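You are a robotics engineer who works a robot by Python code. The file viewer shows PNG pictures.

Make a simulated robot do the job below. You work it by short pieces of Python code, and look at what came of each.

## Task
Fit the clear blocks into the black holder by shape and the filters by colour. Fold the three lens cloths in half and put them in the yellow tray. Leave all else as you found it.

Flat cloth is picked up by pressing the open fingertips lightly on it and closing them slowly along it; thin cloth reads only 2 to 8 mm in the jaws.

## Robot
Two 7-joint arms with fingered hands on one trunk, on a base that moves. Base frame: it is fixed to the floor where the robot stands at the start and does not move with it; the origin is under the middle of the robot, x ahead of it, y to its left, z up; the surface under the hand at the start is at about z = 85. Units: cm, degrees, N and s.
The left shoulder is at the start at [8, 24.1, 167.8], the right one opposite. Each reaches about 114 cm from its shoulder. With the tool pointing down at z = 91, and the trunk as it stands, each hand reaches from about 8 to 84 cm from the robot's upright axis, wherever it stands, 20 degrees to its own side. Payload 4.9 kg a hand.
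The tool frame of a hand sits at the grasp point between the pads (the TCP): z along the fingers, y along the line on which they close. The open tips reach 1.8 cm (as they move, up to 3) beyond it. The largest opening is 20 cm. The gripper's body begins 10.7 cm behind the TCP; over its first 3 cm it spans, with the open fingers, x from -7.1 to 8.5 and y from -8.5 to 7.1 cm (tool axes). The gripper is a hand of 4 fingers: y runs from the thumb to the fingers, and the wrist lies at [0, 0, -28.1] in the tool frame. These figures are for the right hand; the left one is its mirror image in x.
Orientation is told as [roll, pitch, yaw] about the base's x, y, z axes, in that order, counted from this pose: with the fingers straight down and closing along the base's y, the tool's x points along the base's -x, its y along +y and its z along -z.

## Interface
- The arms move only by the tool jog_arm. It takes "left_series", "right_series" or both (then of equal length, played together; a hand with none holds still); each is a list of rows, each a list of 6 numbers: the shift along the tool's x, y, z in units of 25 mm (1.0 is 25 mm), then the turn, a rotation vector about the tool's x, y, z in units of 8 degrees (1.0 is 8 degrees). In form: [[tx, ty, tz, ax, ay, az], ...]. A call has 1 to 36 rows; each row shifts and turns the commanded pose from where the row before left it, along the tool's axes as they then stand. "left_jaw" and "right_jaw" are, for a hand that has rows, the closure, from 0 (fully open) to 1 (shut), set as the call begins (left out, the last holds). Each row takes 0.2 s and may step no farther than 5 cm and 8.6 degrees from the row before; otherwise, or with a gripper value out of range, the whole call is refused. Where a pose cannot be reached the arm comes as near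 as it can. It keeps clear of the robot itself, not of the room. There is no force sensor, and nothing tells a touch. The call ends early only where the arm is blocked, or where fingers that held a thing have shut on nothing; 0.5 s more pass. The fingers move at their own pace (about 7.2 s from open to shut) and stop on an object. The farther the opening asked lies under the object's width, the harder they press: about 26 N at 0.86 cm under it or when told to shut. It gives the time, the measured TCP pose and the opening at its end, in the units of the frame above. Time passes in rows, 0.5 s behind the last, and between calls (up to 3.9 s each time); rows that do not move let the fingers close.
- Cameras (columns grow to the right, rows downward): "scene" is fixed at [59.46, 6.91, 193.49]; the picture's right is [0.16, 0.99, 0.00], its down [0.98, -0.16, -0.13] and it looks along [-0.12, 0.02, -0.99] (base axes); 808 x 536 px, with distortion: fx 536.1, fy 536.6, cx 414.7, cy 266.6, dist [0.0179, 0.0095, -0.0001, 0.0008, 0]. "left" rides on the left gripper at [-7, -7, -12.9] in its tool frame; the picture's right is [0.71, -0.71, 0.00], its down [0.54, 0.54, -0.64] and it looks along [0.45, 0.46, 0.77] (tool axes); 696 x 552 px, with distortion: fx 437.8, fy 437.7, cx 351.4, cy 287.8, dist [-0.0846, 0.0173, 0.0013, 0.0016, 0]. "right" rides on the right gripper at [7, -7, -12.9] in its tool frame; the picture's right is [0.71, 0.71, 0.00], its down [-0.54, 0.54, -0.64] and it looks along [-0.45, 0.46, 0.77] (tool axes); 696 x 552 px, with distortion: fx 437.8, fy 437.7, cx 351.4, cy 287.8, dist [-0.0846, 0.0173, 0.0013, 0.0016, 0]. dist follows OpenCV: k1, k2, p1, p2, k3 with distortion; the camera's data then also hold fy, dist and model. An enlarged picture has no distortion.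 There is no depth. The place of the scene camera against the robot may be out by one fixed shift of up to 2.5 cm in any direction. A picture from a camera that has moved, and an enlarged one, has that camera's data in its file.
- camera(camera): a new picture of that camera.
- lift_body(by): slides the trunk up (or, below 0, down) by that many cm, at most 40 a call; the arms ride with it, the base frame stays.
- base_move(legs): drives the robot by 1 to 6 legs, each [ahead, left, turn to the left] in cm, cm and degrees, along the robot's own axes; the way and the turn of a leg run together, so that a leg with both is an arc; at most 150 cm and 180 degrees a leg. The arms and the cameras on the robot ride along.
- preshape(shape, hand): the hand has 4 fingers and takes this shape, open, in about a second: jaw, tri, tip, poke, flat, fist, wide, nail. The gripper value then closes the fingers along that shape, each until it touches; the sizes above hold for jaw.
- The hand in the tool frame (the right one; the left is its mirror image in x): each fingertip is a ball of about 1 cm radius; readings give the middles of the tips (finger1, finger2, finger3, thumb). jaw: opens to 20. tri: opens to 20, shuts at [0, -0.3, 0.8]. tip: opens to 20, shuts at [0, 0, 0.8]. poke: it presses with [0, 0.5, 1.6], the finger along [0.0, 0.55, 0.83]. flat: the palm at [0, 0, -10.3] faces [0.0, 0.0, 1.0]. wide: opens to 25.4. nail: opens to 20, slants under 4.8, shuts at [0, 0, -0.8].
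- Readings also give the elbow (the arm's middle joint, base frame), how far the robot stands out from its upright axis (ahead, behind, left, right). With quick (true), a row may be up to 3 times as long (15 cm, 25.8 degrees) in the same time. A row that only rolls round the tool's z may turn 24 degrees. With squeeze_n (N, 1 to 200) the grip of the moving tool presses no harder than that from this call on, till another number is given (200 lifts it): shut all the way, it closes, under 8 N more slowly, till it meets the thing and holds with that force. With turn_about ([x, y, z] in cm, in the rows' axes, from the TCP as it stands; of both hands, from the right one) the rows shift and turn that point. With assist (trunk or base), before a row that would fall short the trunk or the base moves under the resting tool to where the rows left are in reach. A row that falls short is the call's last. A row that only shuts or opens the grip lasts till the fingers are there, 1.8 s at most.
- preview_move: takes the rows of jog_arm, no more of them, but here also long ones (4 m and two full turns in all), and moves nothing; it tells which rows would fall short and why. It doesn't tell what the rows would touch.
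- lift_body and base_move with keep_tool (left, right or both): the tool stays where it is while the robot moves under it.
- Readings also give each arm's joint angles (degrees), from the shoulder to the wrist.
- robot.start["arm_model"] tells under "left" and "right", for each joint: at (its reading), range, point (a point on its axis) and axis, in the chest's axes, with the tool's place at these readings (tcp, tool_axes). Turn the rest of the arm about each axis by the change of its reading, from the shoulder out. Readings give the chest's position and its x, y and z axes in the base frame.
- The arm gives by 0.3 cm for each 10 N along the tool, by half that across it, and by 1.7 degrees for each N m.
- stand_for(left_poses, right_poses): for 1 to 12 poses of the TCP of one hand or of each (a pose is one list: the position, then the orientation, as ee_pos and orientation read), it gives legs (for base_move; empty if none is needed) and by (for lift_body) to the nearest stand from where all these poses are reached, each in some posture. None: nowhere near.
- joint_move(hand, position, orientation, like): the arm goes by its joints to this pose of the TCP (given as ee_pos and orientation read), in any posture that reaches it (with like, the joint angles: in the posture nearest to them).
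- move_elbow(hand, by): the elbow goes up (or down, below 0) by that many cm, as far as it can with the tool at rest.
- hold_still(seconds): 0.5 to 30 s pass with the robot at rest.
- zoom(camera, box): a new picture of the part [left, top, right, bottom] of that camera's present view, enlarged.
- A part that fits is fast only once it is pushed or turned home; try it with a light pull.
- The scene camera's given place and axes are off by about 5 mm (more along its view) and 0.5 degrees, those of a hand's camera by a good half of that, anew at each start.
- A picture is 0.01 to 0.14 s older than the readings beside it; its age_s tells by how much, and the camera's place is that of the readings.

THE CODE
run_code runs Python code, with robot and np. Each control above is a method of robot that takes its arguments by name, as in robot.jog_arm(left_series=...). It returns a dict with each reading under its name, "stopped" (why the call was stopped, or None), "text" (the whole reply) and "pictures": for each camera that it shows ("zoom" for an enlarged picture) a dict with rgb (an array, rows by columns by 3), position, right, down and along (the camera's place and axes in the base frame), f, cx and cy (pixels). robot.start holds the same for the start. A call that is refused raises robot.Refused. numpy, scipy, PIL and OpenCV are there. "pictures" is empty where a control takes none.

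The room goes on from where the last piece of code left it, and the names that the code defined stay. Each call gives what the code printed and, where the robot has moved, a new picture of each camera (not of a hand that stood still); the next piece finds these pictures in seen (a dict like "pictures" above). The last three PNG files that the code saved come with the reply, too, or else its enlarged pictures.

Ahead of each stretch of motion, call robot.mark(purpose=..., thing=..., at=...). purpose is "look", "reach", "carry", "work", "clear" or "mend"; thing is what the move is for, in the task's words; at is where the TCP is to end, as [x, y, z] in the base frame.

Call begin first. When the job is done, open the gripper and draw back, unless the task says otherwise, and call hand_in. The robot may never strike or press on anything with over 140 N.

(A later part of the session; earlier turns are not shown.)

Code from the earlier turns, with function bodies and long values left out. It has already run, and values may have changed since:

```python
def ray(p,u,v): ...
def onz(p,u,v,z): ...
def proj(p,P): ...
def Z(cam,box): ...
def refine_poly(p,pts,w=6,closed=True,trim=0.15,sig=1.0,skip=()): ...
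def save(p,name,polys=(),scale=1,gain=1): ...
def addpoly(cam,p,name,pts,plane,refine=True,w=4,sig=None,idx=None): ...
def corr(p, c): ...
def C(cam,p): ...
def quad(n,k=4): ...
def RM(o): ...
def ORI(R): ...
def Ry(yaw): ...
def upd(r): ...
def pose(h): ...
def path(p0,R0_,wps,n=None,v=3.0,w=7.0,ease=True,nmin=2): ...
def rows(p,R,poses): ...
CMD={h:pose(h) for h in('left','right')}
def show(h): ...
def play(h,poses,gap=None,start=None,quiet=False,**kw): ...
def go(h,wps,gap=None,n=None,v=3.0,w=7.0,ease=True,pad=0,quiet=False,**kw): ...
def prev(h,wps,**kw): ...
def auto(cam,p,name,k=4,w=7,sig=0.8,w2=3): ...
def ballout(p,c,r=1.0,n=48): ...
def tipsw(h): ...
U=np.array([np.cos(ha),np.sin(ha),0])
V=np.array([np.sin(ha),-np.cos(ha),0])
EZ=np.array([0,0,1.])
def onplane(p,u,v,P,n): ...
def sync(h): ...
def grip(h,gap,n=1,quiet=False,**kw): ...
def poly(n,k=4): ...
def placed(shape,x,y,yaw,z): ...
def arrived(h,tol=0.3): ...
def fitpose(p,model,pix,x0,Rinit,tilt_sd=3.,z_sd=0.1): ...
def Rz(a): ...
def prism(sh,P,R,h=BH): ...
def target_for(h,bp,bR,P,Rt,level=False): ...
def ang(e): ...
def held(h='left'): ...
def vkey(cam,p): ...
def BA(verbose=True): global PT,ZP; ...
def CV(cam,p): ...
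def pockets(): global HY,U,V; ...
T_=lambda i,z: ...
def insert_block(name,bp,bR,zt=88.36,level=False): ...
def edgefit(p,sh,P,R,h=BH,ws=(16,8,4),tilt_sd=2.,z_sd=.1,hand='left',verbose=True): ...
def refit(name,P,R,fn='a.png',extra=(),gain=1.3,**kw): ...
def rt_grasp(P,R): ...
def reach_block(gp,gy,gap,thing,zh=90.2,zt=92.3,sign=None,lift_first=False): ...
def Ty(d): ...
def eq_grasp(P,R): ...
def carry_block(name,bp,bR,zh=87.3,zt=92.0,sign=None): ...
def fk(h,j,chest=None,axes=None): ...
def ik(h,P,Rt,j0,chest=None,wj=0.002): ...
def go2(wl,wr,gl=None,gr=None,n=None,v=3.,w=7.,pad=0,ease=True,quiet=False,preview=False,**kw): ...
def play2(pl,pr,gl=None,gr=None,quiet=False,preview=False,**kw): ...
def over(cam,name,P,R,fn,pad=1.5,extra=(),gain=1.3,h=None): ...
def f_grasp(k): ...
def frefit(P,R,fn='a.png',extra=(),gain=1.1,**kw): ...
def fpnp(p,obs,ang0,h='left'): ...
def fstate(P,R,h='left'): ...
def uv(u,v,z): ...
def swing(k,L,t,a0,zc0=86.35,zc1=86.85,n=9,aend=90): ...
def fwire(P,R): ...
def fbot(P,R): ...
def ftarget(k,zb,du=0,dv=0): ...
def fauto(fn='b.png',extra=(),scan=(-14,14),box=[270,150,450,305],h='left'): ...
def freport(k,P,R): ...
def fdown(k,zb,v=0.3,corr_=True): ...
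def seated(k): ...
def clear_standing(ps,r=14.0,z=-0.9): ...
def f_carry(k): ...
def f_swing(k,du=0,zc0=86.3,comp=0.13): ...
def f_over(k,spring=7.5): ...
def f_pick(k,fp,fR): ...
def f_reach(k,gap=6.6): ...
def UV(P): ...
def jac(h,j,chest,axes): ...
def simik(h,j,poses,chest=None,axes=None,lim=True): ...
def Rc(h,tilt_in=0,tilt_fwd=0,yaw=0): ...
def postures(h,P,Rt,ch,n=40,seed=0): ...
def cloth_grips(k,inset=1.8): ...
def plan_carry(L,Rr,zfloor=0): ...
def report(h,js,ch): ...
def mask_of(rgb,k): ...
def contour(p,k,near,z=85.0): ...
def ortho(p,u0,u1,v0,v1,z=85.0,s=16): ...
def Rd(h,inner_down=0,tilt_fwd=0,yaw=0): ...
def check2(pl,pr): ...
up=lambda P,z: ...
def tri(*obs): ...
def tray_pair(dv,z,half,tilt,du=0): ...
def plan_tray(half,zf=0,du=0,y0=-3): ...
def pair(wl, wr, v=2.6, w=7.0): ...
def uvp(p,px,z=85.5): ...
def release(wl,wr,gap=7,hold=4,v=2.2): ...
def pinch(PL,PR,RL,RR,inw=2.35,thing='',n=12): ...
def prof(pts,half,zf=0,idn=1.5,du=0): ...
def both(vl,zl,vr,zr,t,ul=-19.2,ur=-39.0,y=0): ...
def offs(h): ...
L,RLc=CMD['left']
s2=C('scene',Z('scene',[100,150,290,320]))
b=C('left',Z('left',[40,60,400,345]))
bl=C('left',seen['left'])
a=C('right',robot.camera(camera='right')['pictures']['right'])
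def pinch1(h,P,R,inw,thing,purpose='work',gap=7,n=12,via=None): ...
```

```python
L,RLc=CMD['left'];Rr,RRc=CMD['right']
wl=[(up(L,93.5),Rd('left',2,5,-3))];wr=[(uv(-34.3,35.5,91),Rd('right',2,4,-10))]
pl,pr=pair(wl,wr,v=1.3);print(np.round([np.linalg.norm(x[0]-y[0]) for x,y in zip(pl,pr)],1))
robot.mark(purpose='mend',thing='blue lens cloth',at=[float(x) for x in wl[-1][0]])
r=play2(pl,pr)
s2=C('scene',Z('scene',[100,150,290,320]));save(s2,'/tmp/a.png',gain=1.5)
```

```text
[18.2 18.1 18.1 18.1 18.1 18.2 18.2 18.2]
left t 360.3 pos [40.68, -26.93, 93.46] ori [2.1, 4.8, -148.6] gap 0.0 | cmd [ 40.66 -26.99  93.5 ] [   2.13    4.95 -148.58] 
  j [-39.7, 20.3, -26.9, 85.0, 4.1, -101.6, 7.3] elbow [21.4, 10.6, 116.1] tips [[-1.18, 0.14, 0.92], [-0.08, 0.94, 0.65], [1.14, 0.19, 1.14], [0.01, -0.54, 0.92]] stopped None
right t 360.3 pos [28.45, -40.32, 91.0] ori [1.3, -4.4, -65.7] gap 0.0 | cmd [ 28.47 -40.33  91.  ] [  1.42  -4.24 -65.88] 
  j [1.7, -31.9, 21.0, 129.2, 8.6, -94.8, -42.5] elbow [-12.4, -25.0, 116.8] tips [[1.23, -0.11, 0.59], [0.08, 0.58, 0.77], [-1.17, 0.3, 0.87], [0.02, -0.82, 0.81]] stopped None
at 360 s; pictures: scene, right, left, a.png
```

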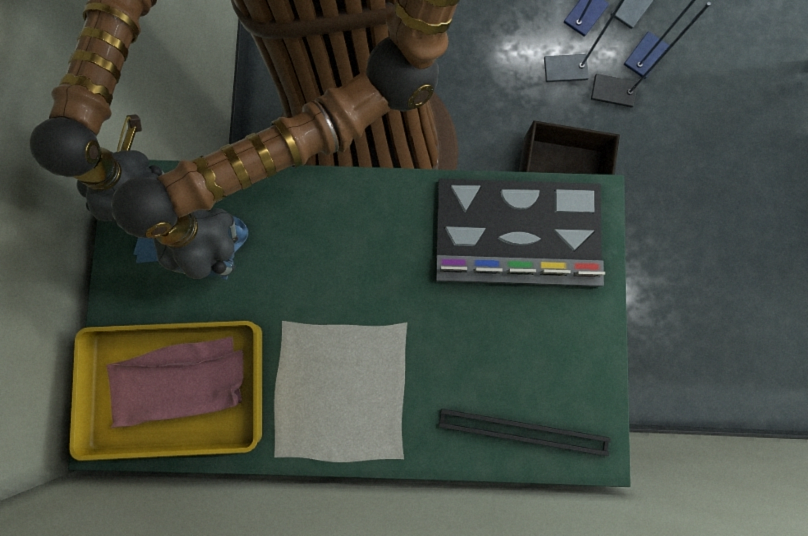

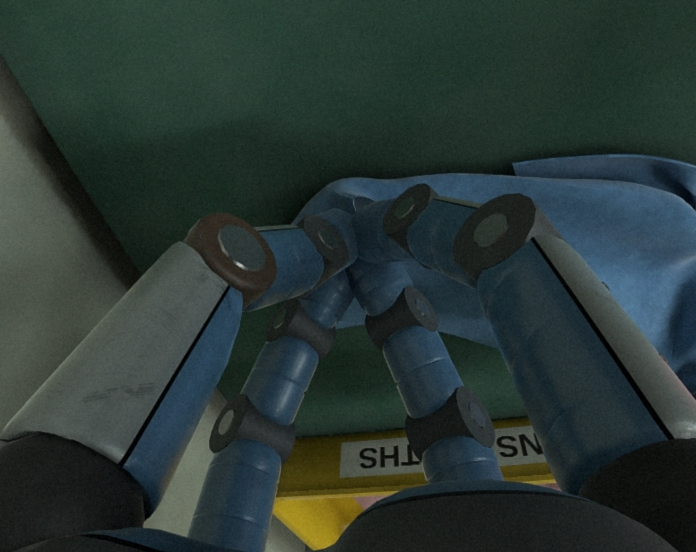

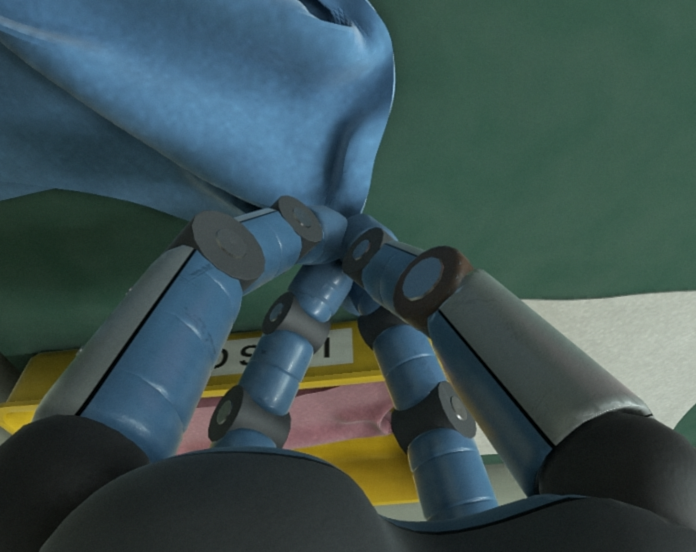

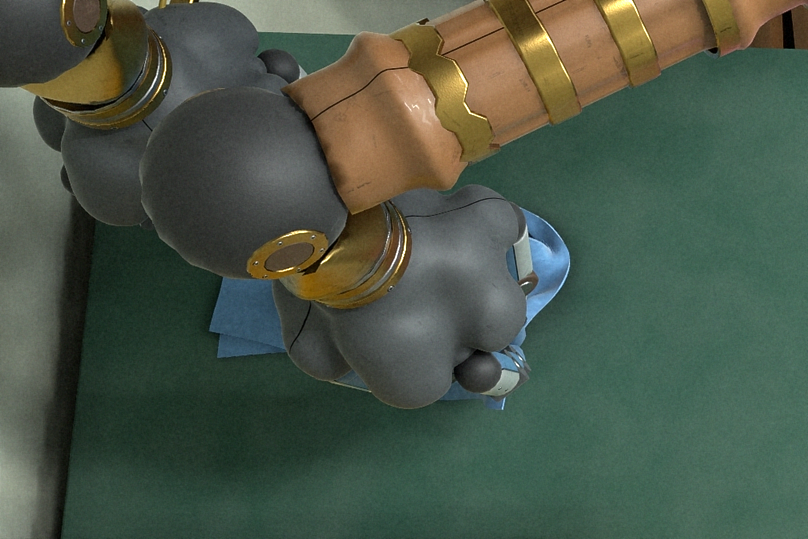

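```python
def lr_(l,r,tl,tr,yl=0,yr=0): return (uv(*l),Rd('left',2,tl,yl)),(uv(*r),Rd('right',2,tr,yr))
hang=[lr_((-17.5,45.5,101),(-35,40.5,95.5),14,10,-2,-6),lr_((-16.5,48,108.5),(-35.3,47,101),22,16,0,0),lr_((-16.5,52,108.5),(-35.3,52,101),22,16)]
lay=[lr_((-16.5,52,105.5),(-35.3,52,98),22,15),lr_((-16.5,46,104),(-35.3,46.5,96.5),21,12),lr_((-16.3,39,100.5),(-35.3,41.5,93.5),18,8),lr_((-16.2,33,94.5),(-35.3,38,90),11,3),lr_((-16.2,29.5,88.5),(-35.3,37,88),3,0)]
wl=[x[0] for x in hang+lay];wr=[x[1] for x in hang+lay]
pl,pr=pair(wl,wr,v=2.0);print(np.round([np.linalg.norm(x[0]-y[0]) for x,y in zip(pl,pr)],1));check2(pl,pr);play2(pl,pr,preview=True)
```

```text
[18.3 18.4 18.6 18.9 19.1 19.4 19.7 20.  20.3 20.3 20.3 20.2 20.2 20.2 20.2 20.2 20.3 20.3 20.4 20.4 20.4 20.4 20.3 20.3 20.2 20.3 20.4 20.5 20.5]
left j3 -33..-27 j4min 86 j6min -111 j7 5..17 elbowU 14..19 elbow r min 21 zmin 113 wristU min -20
right j3 21..30 j4min 122 j6min -102 j7 -56..-43 elbowU -28..-26 elbow r min 27 zmin 112 wristU min -34
29 every row is in reach
left fingertips at the last pose, as now bent (base frame): [[25.1, -22.1, 87.5], [26.4, -22.2, 87.8], [27.0, -20.9, 87.4], [25.7, -21.0, 87.5]]
right fingertips at the last pose, as now bent (base frame): [[29.0, -40.6, 87.3], [30.2, -41.2, 87.2], [30.7, -42.4, 87.1], [29.1, -42.0, 87.2]]
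at 360 s; pictures: scene
```

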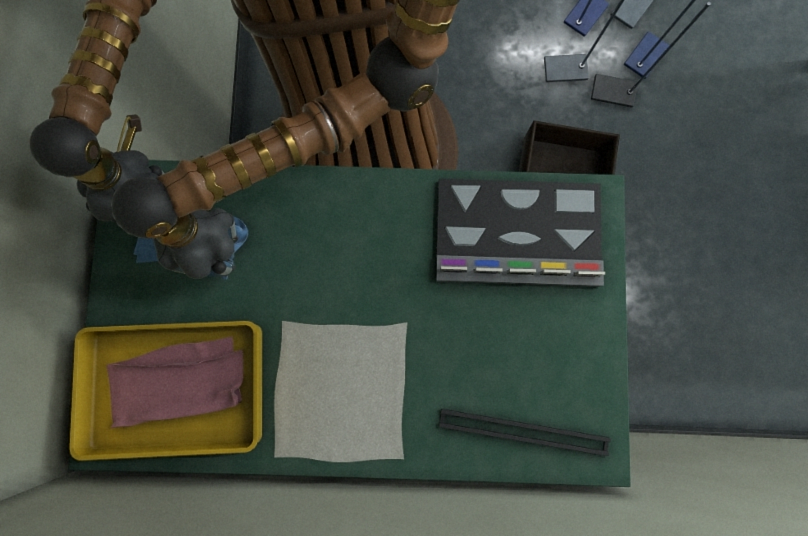

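```python
pl,pr=pair(wl[:3],wr[:3],v=2.0)
robot.mark(purpose='mend',thing='blue lens cloth',at=[float(x) for x in wl[2][0]])
r=play2(pl,pr)
s2=C('scene',Z('scene',[60,200,300,380]));save(s2,'/tmp/a.png',gain=1.5)
```

```text
left t 363.4 pos [47.96, -25.86, 108.51] ori [14.6, 16.5, -143.2] gap 0.0 | cmd [ 48.   -25.92 108.5 ] [  14.64   16.72 -143.21] 
  j [-36.5, 22.8, -28.8, 101.3, -8.4, -109.5, 5.4] elbow [23.4, 10.3, 117.01] tips [[-1.18, 0.14, 0.92], [-0.08, 0.94, 0.65], [1.14, 0.19, 1.14], [0.03, -0.61, 1.13]] stopped None
right t 363.4 pos [44.46, -44.4, 100.96] ori [10.0, -12.7, -56.9] gap 0.0 | cmd [ 44.49 -44.39 101.  ] [ 10.1  -12.63 -57.16] 
  j [-3.5, -13.1, 30.3, 129.5, 8.6, -101.7, -56.3] elbow [1.5, -26.5, 112.4] tips [[1.15, -0.18, 0.52], [0.08, 0.58, 0.77], [-1.17, 0.3, 0.87], [0.02, -0.82, 0.81]] stopped None
at 364 s; pictures: scene, right, left, a.png
```

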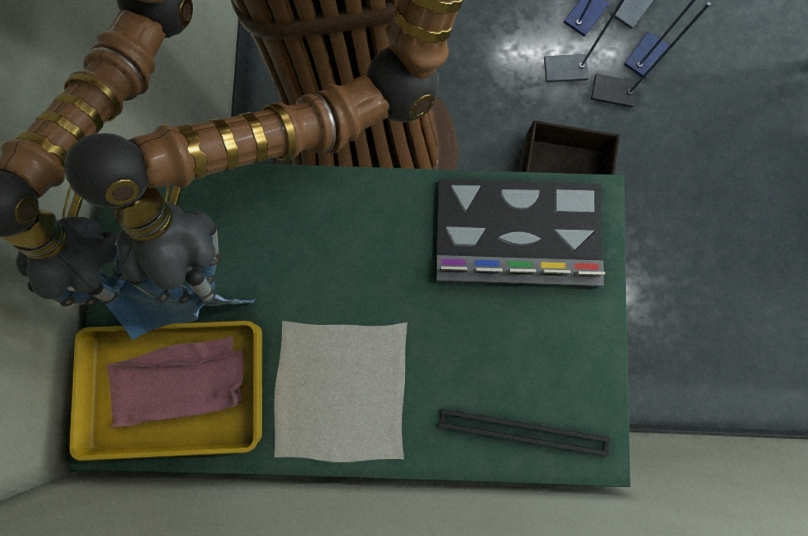

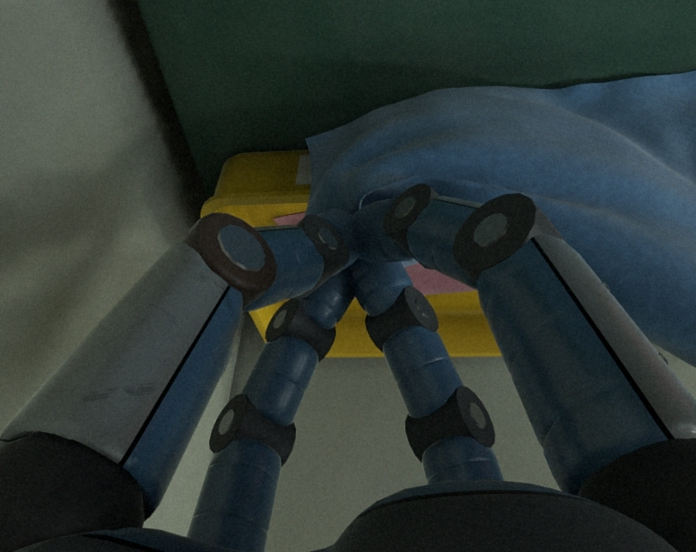

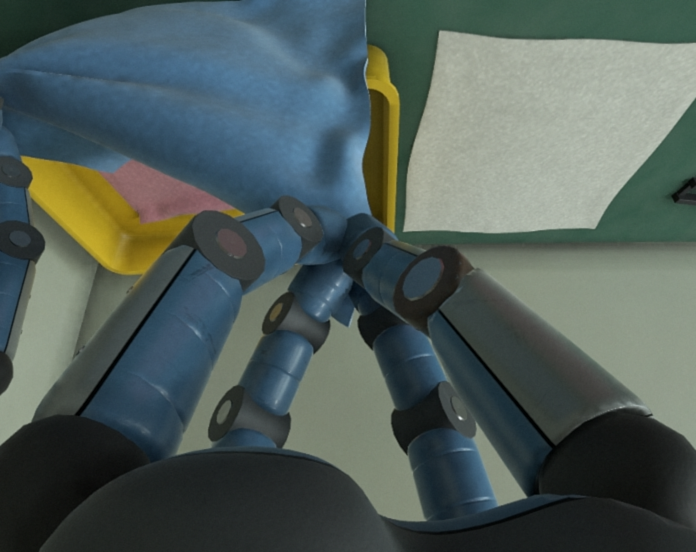

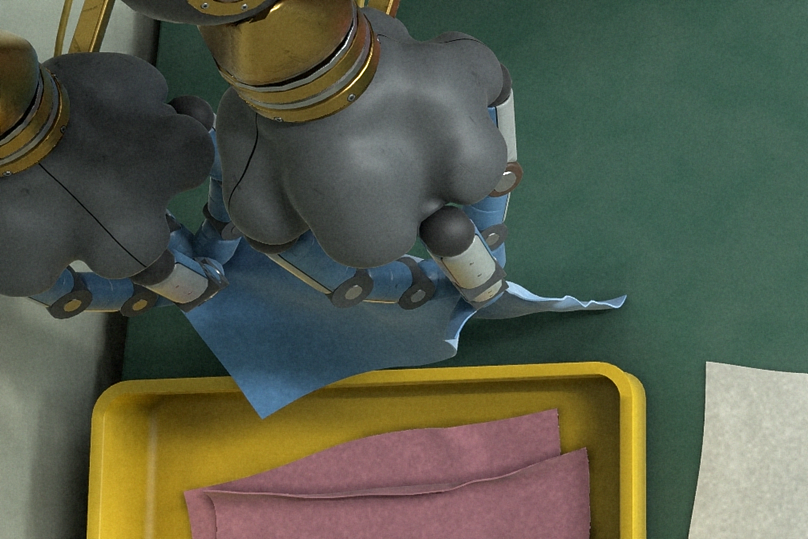

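```python
a=C('right',seen['right']);b=C('left',seen['left'])
X,e_=tri((s2,262,418),(b,131,160));print('TR',UV(X),e_)
X,e_=tri((s2,455,355),(b,348,326));print('TL',UV(X),e_)
for nm,pp,px in(('BR',a,(305,138)),('edge',a,(560,88)),('edge',a,(690,72)),('BL',s2,(627,297)),('bulge',a,(440,90))):
    print(nm,[np.round(UV(onz(pp,*px,z)),1).tolist() for z in(85.5,87,89,91,93)])
print(UV(pose('left')[0]),UV(pose('right')[0]))
save(Z('left',[0,0,420,333]),'/tmp/b.png',gain=1.7);save(Z('right',[250,30,696,384]),'/tmp/a.png',gain=2.4)
```

```text
TR [-32.99  60.95  93.65] [array([15.1,  2. ]), array([-11.4,   3.2])]
TL [-16.5   56.96 108.69] [array([-1.4,  0.2]), array([ 1.3, -0.6])]
BR [[-39.3, 57.9, 85.5], [-39.1, 56.8, 87.0], [-38.8, 55.2, 89.0], [-38.4, 53.7, 91.0], [-38.1, 52.2, 93.0]]
edge [[-23.4, 53.6, 85.5], [-24.1, 52.8, 87.0], [-25.0, 51.6, 89.0], [-26.0, 50.4, 91.0], [-26.9, 49.2, 93.0]]
edge [[-16.0, 52.1, 85.5], [-17.2, 51.3, 87.0], [-18.7, 50.3, 89.0], [-20.2, 49.2, 91.0], [-21.8, 48.2, 93.0]]
BL [[-14.6, 52.3, 85.5], [-14.1, 52.3, 87.0], [-13.5, 52.5, 89.0], [-12.9, 52.6, 91.0], [-12.3, 52.7, 93.0]]
bulge [[-30.7, 54.1, 85.5], [-31.0, 53.2, 87.0], [-31.3, 52.0, 89.0], [-31.7, 50.8, 91.0], [-32.0, 49.6, 93.0]]
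[-16.45  51.95 108.51] [-35.32  51.97 100.96]
at 365 s; pictures: b.png, a.png
```

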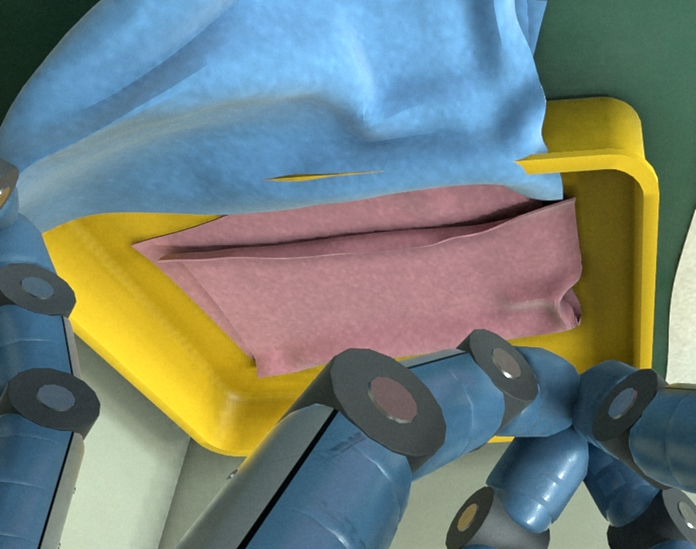

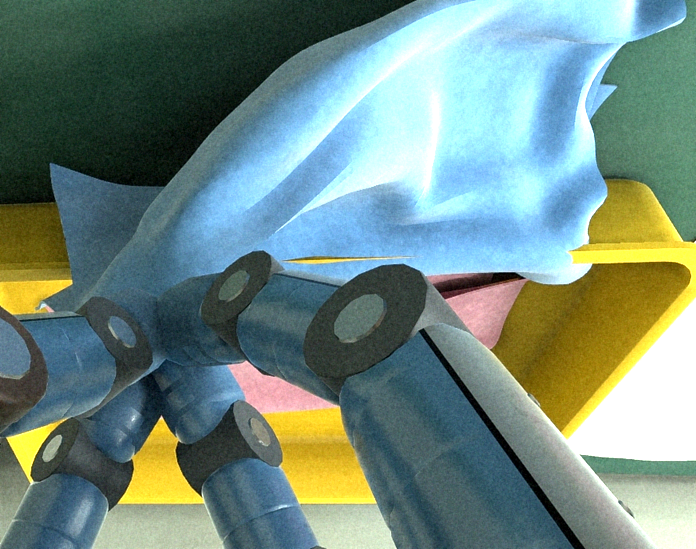

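```python
a=C('right',robot.camera(camera='right')['pictures']['right']);b=C('left',robot.camera(camera='left')['pictures']['left'])
s2=C('scene',Z('scene',[60,200,300,380]));save(s2,'/tmp/c.png',gain=1.5);save(a,'/tmp/a.png',gain=2.0);save(b,'/tmp/b.png',gain=1.3)
```

```text
at 365 s; pictures: c.png, a.png, b.png
```

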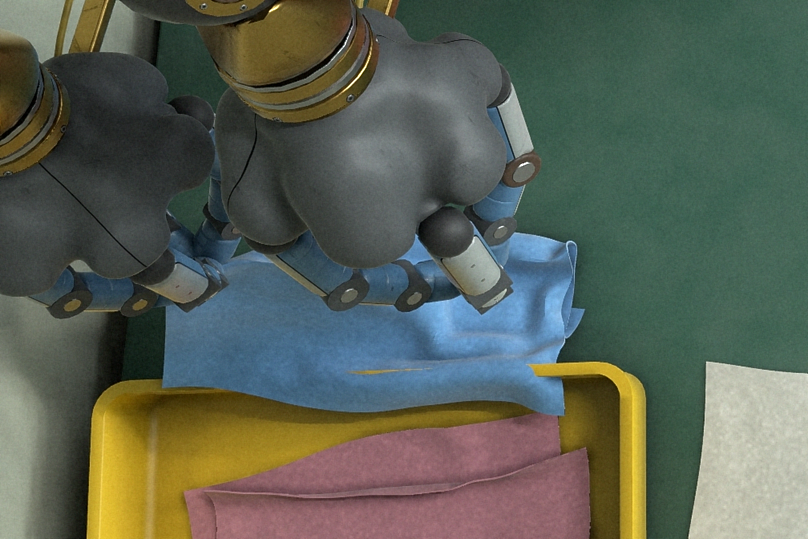

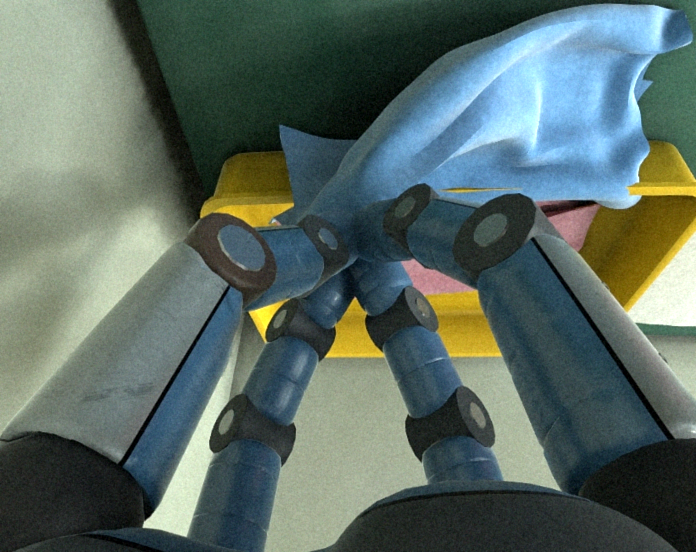

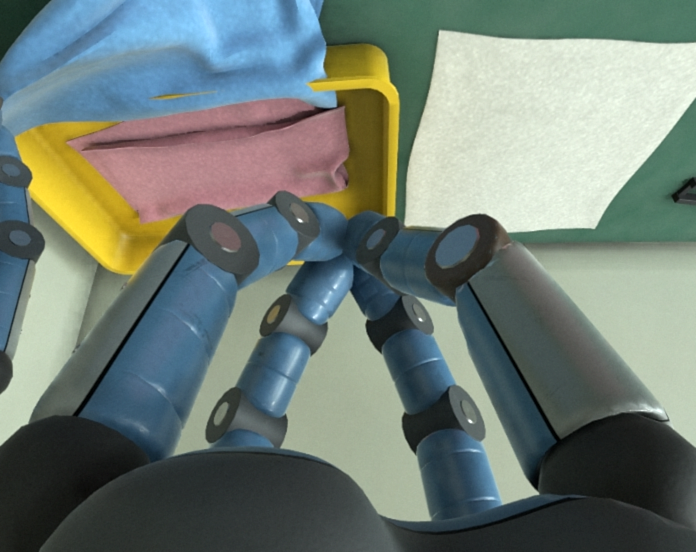

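```python
a=C('right',Z('right',[520,0,696,215]));print(a['rgb'].shape);save(a,'/tmp/a.png',gain=2.2)
s3=C('scene',Z('scene',[180,262,260,345]));print(s3['rgb'].shape);save(s3,'/tmp/c.png',gain=1.6)
b=C('left',Z('left',[220,0,380,127]));save(b,'/tmp/b.png',gain=1.5)
```

```text
(549, 696, 3)
(539, 808, 3)
at 365 s; pictures: a.png, c.png, b.png
```

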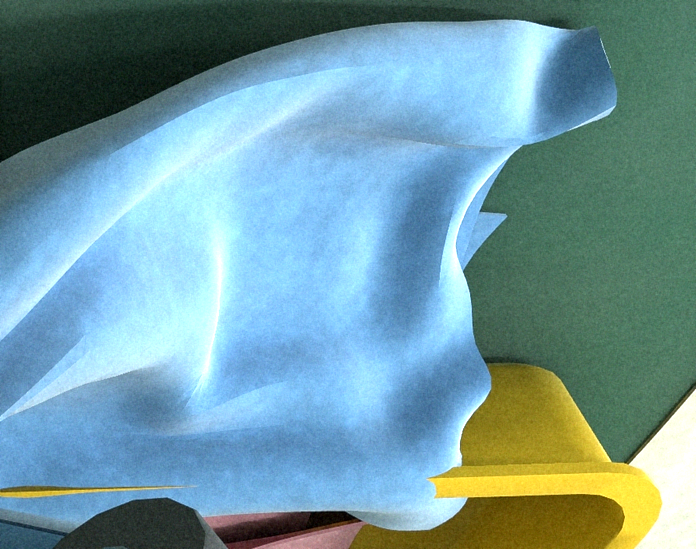

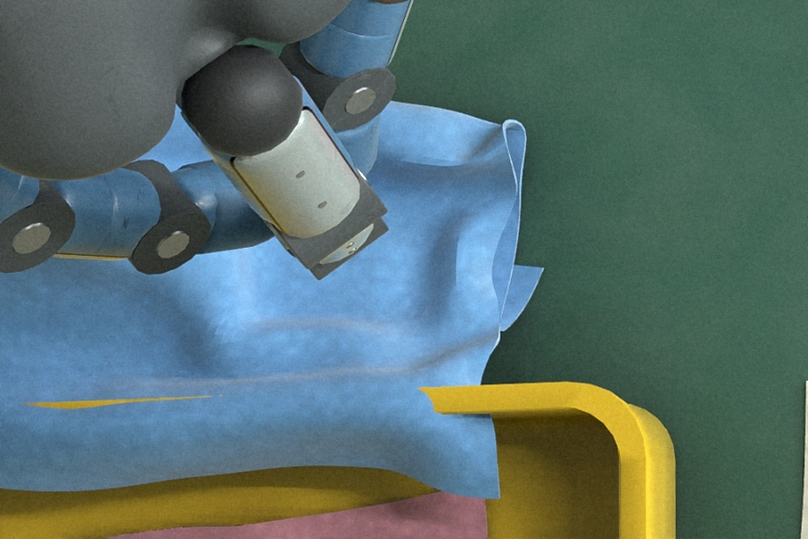

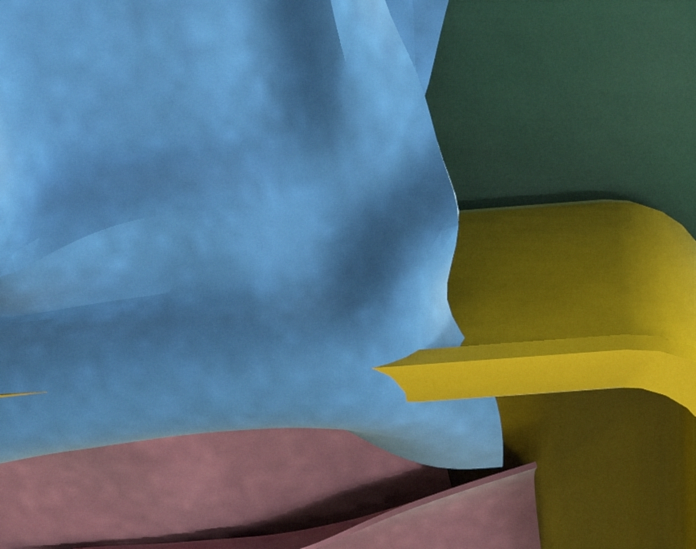

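```python
def dense(c,n=25):
    c=np.array(c,float);return np.vstack([np.linspace(c[i],c[i+1],n,endpoint=False) for i in range(len(c)-1)])
ca=[(462,425),(490,385),(472,330),(457,250),(475,195),(520,147),(570,127),(615,105),(612,65),(600,27)]
cs=dense([(482,383),(499,340),(499,300),(493,265),(503,225),(516,190),(508,150),(504,126),(513,120),(524,130),(523,170),(517,250),(500,330)])
for px in ca:
    res=[]
    zs=np.arange(85,93,.1);Q=np.array([proj(s3,onz(a,*px,z))[0] for z in zs]);d=np.linalg.norm(Q[:,None]-cs[None],axis=2).min(1)
    for i in range(1,len(zs)-1):
        if d[i]<=d[i-1] and d[i]<=d[i+1] and d[i]<7: res.append((np.round(UV(onz(a,*px,zs[i])),1).tolist(),np.round(Q[i]).astype(int).tolist()))
    print(px,res)
print('BL',UV(tri((a,507,214),(s3,543,268))[0]))
print('TL',UV(tri((b,502,466),(s3,499,498))[0]))
for px in((520,20),(400,22),(300,42),(200,80),(100,125)): print(px,[np.round(UV(onz(a,*px,z)),1).tolist() for z in(85.3,86.5,88,90)])
print([uvp(s3,(450,110),z).tolist() for z in(85.3,86.5,88)],[uvp(s3,(395,101),z).tolist() for z in(85.3,86.5,88)])
```

```text
(462, 425) [([-17.9, 56.8, 88.6], [481, 383])]
(490, 385) [([-17.7, 55.7, 88.3], [495, 349])]
(472, 330) [([-18.1, 55.1, 87.0], [498, 327])]
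(457, 250) [([-18.4, 54.0, 85.2], [508, 294]), ([-18.7, 53.7, 85.6], [496, 285])]
(475, 195) [([-18.8, 52.5, 85.3], [497, 245])]
(520, 147) [([-18.3, 51.4, 85.1], [519, 212]), ([-18.5, 51.3, 85.4], [510, 206])]
(570, 127) [([-18.0, 50.6, 85.9], [523, 183]), ([-18.2, 50.4, 86.2], [513, 177])]
(615, 105) [([-17.8, 49.8, 86.6], [523, 155]), ([-18.2, 49.6, 87.1], [506, 146])]
(612, 65) [([-18.0, 49.3, 86.0], [525, 140]), ([-18.4, 49.0, 86.6], [506, 129])]
(600, 27) [([-18.5, 48.7, 85.7], [512, 121])]
BL [-17.52  53.14  84.91]
TL [-16.88  60.14  89.2 ]
(520, 20) [[-20.0, 48.7, 85.3], [-20.8, 48.2, 86.5], [-21.7, 47.6, 88.0], [-22.9, 46.9, 90.0]]
(400, 22) [[-22.5, 48.8, 85.3], [-23.2, 48.3, 86.5], [-23.9, 47.7, 88.0], [-24.9, 46.9, 90.0]]
(300, 42) [[-24.5, 49.2, 85.3], [-25.0, 48.7, 86.5], [-25.7, 48.1, 88.0], [-26.5, 47.3, 90.0]]
(200, 80) [[-26.4, 50.0, 85.3], [-26.8, 49.4, 86.5], [-27.4, 48.8, 88.0], [-28.1, 47.9, 90.0]]
(100, 125) [[-28.4, 51.0, 85.3], [-28.7, 50.4, 86.5], [-29.1, 49.7, 88.0], [-29.7, 48.7, 90.0]]
[[-20.63, 48.35], [-20.2, 48.46], [-19.67, 48.61]] [[-22.35, 48.12], [-21.91, 48.24], [-21.36, 48.39]]
at 365 s; pictures: none, as the robot has not moved
```

```python
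o=offs('left');print(UV(o));RL=Rd('left',2,0,2)
PL=uv(-18.2,49.15,86.95)-o
robot.mark(purpose='mend',thing='blue lens cloth',at=[float(x) for x in PL])
r=go('left',[(uv(-17,48.6,98),Rd('left',2,10,1)),(PL+4.5*EZ-.6*V+.5*U,RL),(PL,RL)],gap=6.5,v=1.9)
s2=C('scene',Z('scene',[60,200,300,380]));save(s2,'/tmp/c.png',gain=1.5)
```

```text
[ 0.05 -0.05  0.01]
left t 368.4 pos [44.97, -27.19, 87.1] ori [-1.3, 1.3, -143.7] gap 6.58 | cmd [ 44.93 -27.12  86.94] [  -1.41    1.41 -143.78] 
  j [-40.3, 25.6, -23.3, 68.0, 8.7, -93.1, 7.9] elbow [24.3, 8.2, 118.1] tips [[-4.3, 0.0, 0.75], [0.05, 4.19, 0.7], [4.2, -0.09, 0.76], [-0.07, -4.21, 0.76]] stopped None
at 368 s; pictures: scene, left, c.png
```

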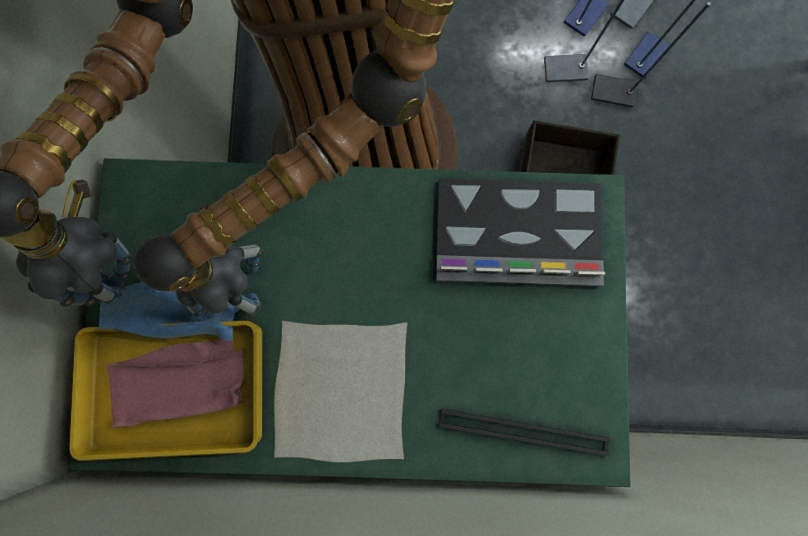

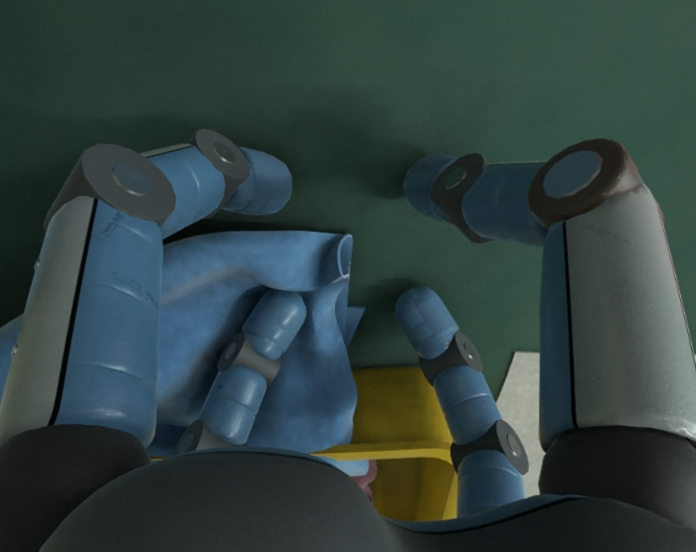

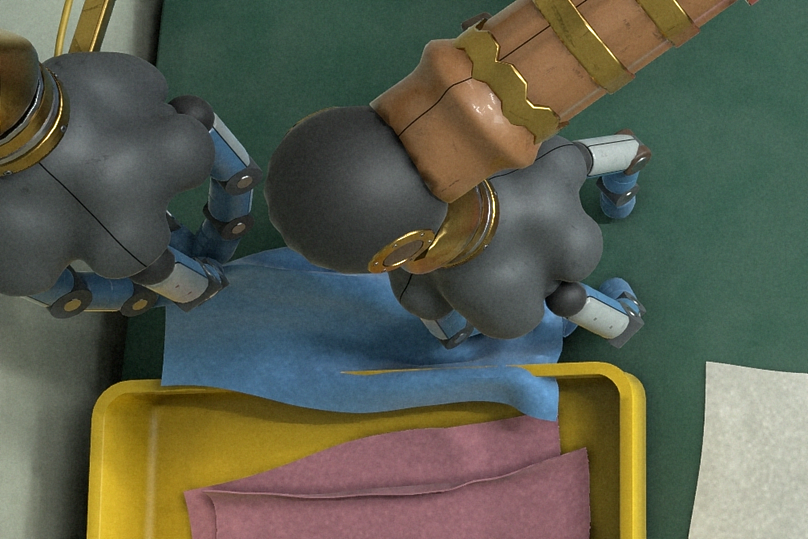

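```python
d=-2.2*U+.6*V
robot.mark(purpose='mend',thing='blue lens cloth',at=[float(x) for x in PL+d])
n=11;k=np.r_[np.arange(1,n+1)/n,1,1,1]
r=play('left',[(PL+d*t,RL) for t in k],gap=0,squeeze_n=18)
s2=C('scene',Z('scene',[60,200,300,380]));save(s2,'/tmp/c.png',gain=1.5)
save(Z('left',[220,140,480,346]),'/tmp/b.png',gain=1.7)
```

```text
left t 371.7 pos [45.12, -29.48, 87.2] ori [-1.3, 1.3, -143.7] gap 0.0 | cmd [ 45.11 -29.39  86.94] [  -1.41    1.41 -143.78] 
  j [-42.4, 28.8, -23.2, 63.3, 9.8, -91.5, 9.2] elbow [25.2, 6.2, 119.4] tips [[-0.8, 0.08, 1.07], [0.14, 1.58, 0.88], [1.35, 0.0, 0.92], [0.0, -1.0, 1.06]] stopped None
at 372 s; pictures: scene, left, c.png, b.png
```

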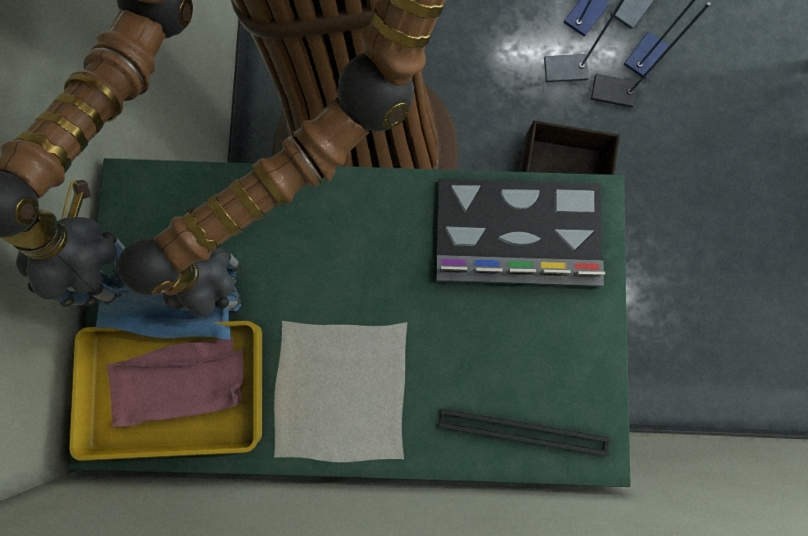

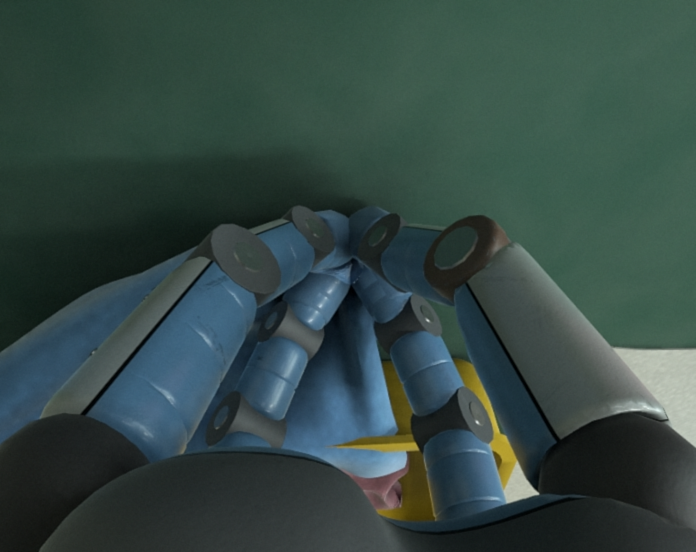

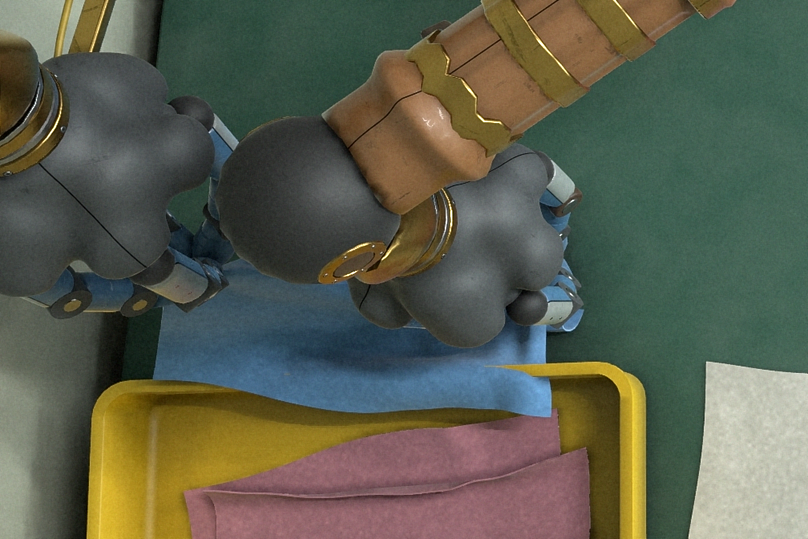

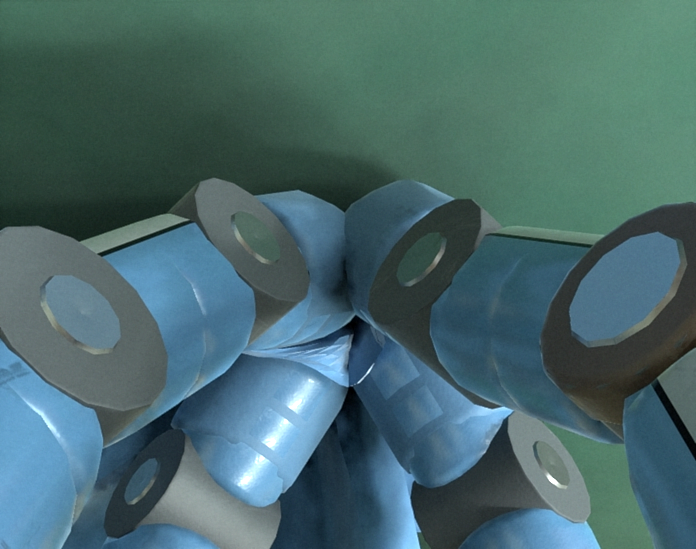

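```python
L,RLc=CMD['left'];Rr,RRc=CMD['right'];print(UV(L),UV(Rr),np.linalg.norm(L-Rr))
st=[lr_((-20.0,50.4,93),(-36.4,52,101.5),7,16,2,1),lr_((-19.2,51.5,100),(-38,52.5,103),15,18,3,3),lr_((-18.9,52.2,104.5),(-38.6,53.4,104.5),20,20,4,4)]
pl,pr=pair([x[0] for x in st],[x[1] for x in st],v=1.6);print(np.round([np.linalg.norm(x[0]-y[0]) for x,y in zip(pl,pr)],1));check2(pl,pr)
robot.mark(purpose='carry',thing='blue lens cloth',at=[float(x) for x in st[-1][0][0]])
r=play2(pl,pr)
s2=C('scene',Z('scene',[60,200,300,380]));save(s2,'/tmp/c.png',gain=1.5)
```

```text
[-20.45  49.8   86.94] [-35.3  52.  101. ] 20.567203368846222
[20.3 19.8 19.2 18.8 18.5 18.4 18.5 18.7 18.9 19.1 19.3 19.5 19.7 19.7]
left j3 -28..-23 j4min 63 j6min -105 j7 9..12 elbowU 11..13 elbow r min 25 zmin 118 wristU min -22
right j3 30..36 j4min 129 j6min -103 j7 -66..-56 elbowU -26..-26 elbow r min 27 zmin 112 wristU min -38
left t 375.5 pos [47.78, -28.31, 104.52] ori [12.9, 15.6, -139.6] gap 0.0 | cmd [ 47.75 -28.31 104.5 ] [  13.11   15.37 -139.63] 
  j [-39.4, 24.8, -28.2, 92.6, -7.2, -106.2, 12.2] elbow [23.8, 8.7, 117.7] tips [[-0.8, 0.08, 1.07], [0.14, 1.58, 0.88], [1.35, 0.0, 0.92], [0.0, -1.0, 1.06]] stopped None
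right t 375.5 pos [45.14, -47.88, 104.47] ori [13.1, -15.2, -54.1] gap 0.0 | cmd [ 45.25 -47.89 104.5 ] [ 13.11 -15.37 -53.89] 
  j [-1.1, -9.8, 35.5, 131.0, 12.8, -103.4, -65.5] elbow [3.8, -26.5, 112.1] tips [[1.15, -0.18, 0.52], [0.08, 0.58, 0.77], [-1.17, 0.3, 0.87], [0.02, -0.82, 0.81]] stopped None
at 376 s; pictures: scene, right, left, c.png
```

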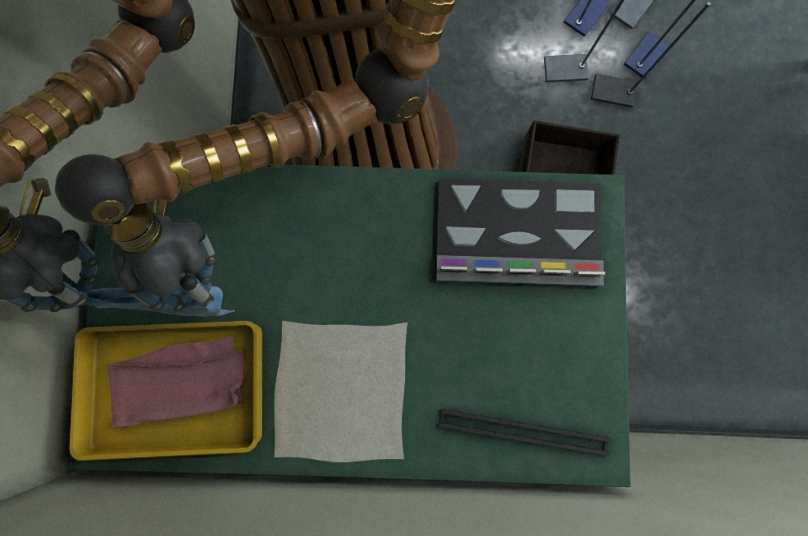

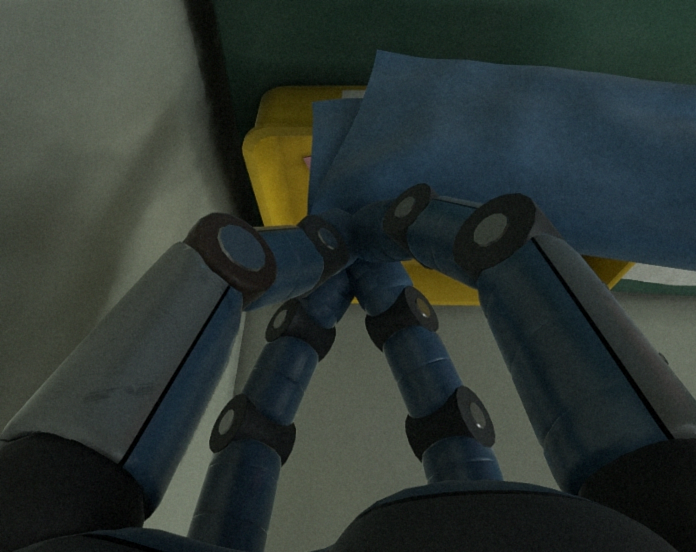

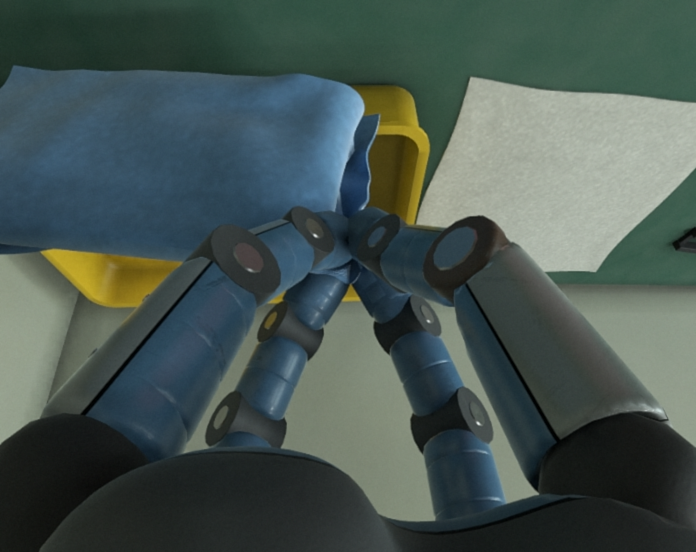

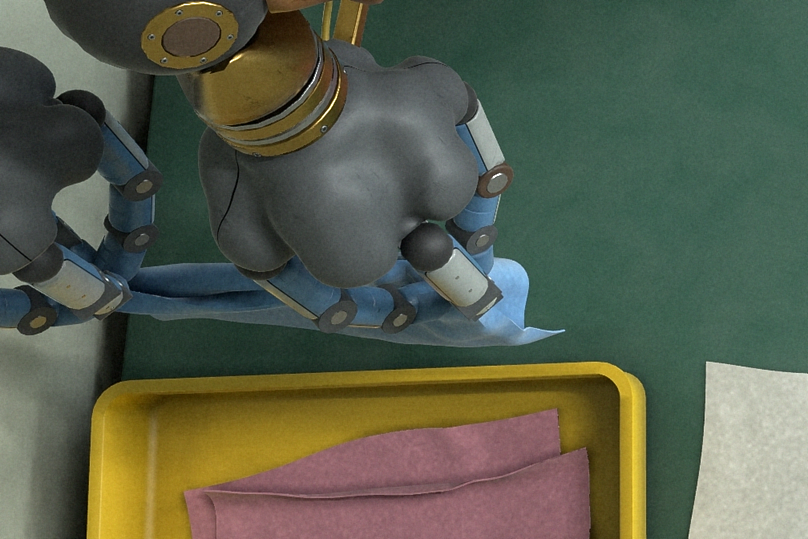

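```python
b=C('left',Z('left',[250,55,460,255]));save(b,'/tmp/b.png',gain=1.7)
s3=C('scene',Z('scene',[170,265,250,325]));save(s3,'/tmp/c.png',gain=1.6)
a=C('right',Z('right',[280,20,696,350]));save(a,'/tmp/a.png',gain=2.6)
```

```text
at 376 s; pictures: b.png, c.png, a.png
```

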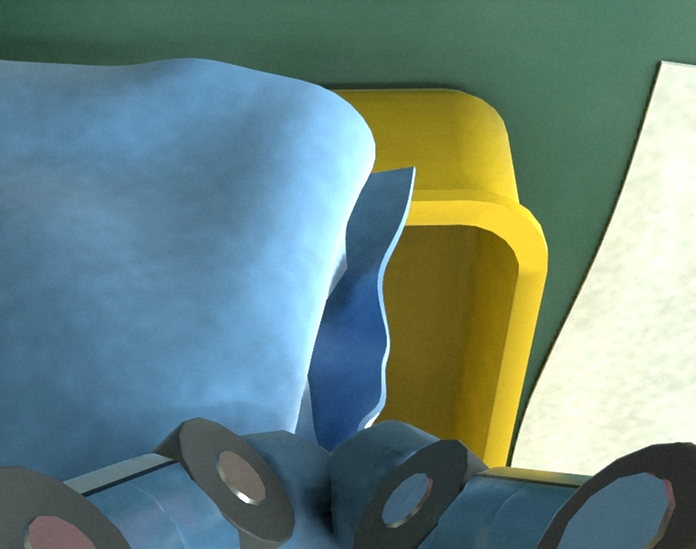

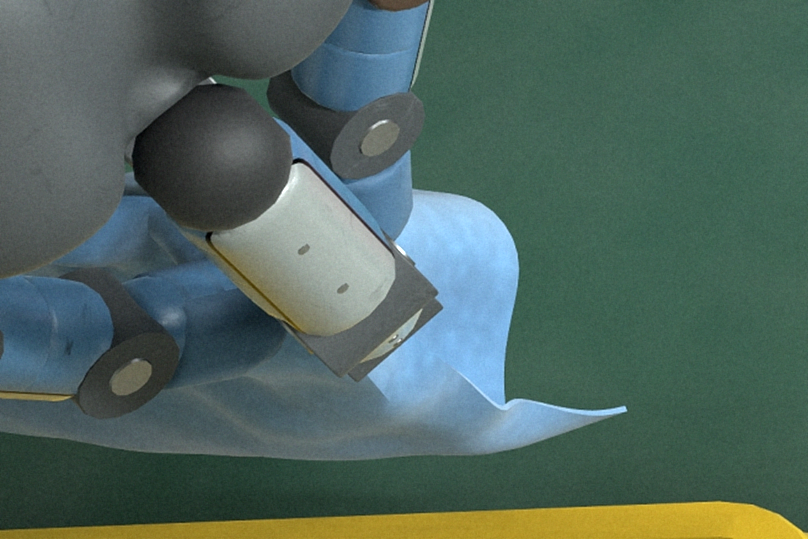

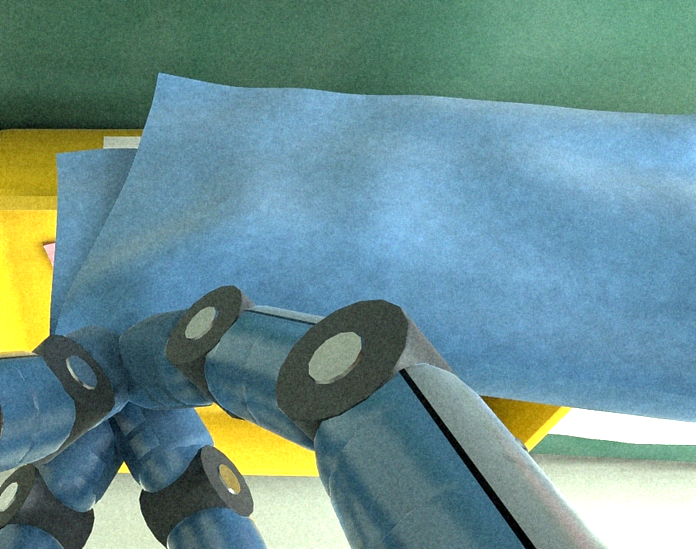

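```python
bl=C('left',seen['left'])
for nm,o in(('TL',[(b,414,167),(s3,626,409)]),('BR',[(a,160,73),(bl,13,66)])):
    X,e_=tri(*o);print(nm,UV(X),e_)
print('TR',[np.round(UV(onz(a,57,153,z)),1).tolist() for z in(90,91,92,93,94)])
cs=dense([(300,183),(412,190),(470,197),(500,215),(518,260),(510,330),(505,400)])
for px in((130,65),(200,59),(270,72),(330,88),(365,120),(375,150),(360,200)):
    zs=np.arange(88,100,.1);Q=np.array([proj(s3,onz(b,*px,z))[0] for z in zs]);d=np.linalg.norm(Q[:,None]-cs[None],axis=2).min(1)
    print(px,[(np.round(UV(onz(b,*px,zs[i])),1).tolist(),round(d[i])) for i in range(1,len(zs)-1) if d[i]<=d[i-1] and d[i]<=d[i+1] and d[i]<30])
print(UV(pose('left')[0]),UV(pose('right')[0]))
```

```text
TL [-16.43  54.86  91.77] [array([-0.7,  0.4]), array([ 0.8, -0.4])]
BR [-37.81  53.58  89.86] [array([ 0. , -0.8]), array([0.1, 0.5])]
TR [[-41.5, 57.0, 90.0], [-41.4, 56.2, 91.0], [-41.3, 55.5, 92.0], [-41.2, 54.7, 93.0], [-41.1, 54.0, 94.0]]
(130, 65) [([-22.2, 50.7, 94.9], 2)]
(200, 59) [([-21.0, 50.6, 94.7], 2)]
(270, 72) [([-19.6, 53.9, 90.1], 1), ([-19.8, 50.7, 94.8], 1)]
(330, 88) [([-18.5, 52.2, 93.0], 1), ([-18.7, 50.9, 94.9], 1)]
(365, 120) [([-18.1, 51.2, 95.3], 2)]
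(375, 150) [([-17.8, 51.9, 95.2], 0), ([-17.9, 51.1, 96.2], 1)]
(360, 200) [([-17.9, 53.3, 94.8], 1), ([-18.3, 51.0, 97.7], 1)]
[-18.89  52.23 104.52] [-38.61  53.29 104.47]
at 376 s; pictures: none, as the robot has not moved
```

```python
st=[lr_((-19.8,49,101),(-37.2,40.5,102),17,16,-12,-12),lr_((-20.0,47.5,97.8),(-36.6,37,99.6),13,13,-18,-18),
    lr_((-18.6,43,96.3),(-38.1,41,98.3),10,10,-4,-4),lr_((-19.2,38.5,94.9),(-38.0,44.5,97.2),7,8,12,12),
    lr_((-18.7,39.5,92.5),(-38.2,43,94.5),4,5,8,8),lr_((-18.5,40.5,89.5),(-38.2,41.8,91.5),2,2,3,3)]
pl,pr=pair([x[0] for x in st],[x[1] for x in st],v=1.6);print(np.round([np.linalg.norm(x[0]-y[0]) for x,y in zip(pl,pr)],1));check2(pl,pr);play2(pl,pr,preview=True)
```

```text
[19.6 19.4 19.2 19.1 19.1 19.1 19.1 19.2 19.4 19.6 19.9 19.7 19.4 19.6 19.7 19.4 19.6 19.9 19.9 19.9 19.9 19.9 19.8]
left j3 -31..-27 j4min 83 j6min -106 j7 -7..27 elbowU 13..15 elbow r min 21 zmin 115 wristU min -21
right j3 23..36 j4min 122 j6min -104 j7 -70..-38 elbowU -28..-26 elbow r min 27 zmin 112 wristU min -38
23 every row is in reach
left fingertips at the last pose, as now bent (base frame): [[35.8, -26.3, 88.5], [37.5, -26.9, 88.7], [37.3, -24.9, 88.7], [35.8, -24.9, 88.6]]
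right fingertips at the last pose, as now bent (base frame): [[33.1, -44.5, 90.8], [34.4, -44.9, 90.7], [34.9, -46.1, 90.6], [33.3, -45.8, 90.7]]
at 376 s; pictures: scene
```

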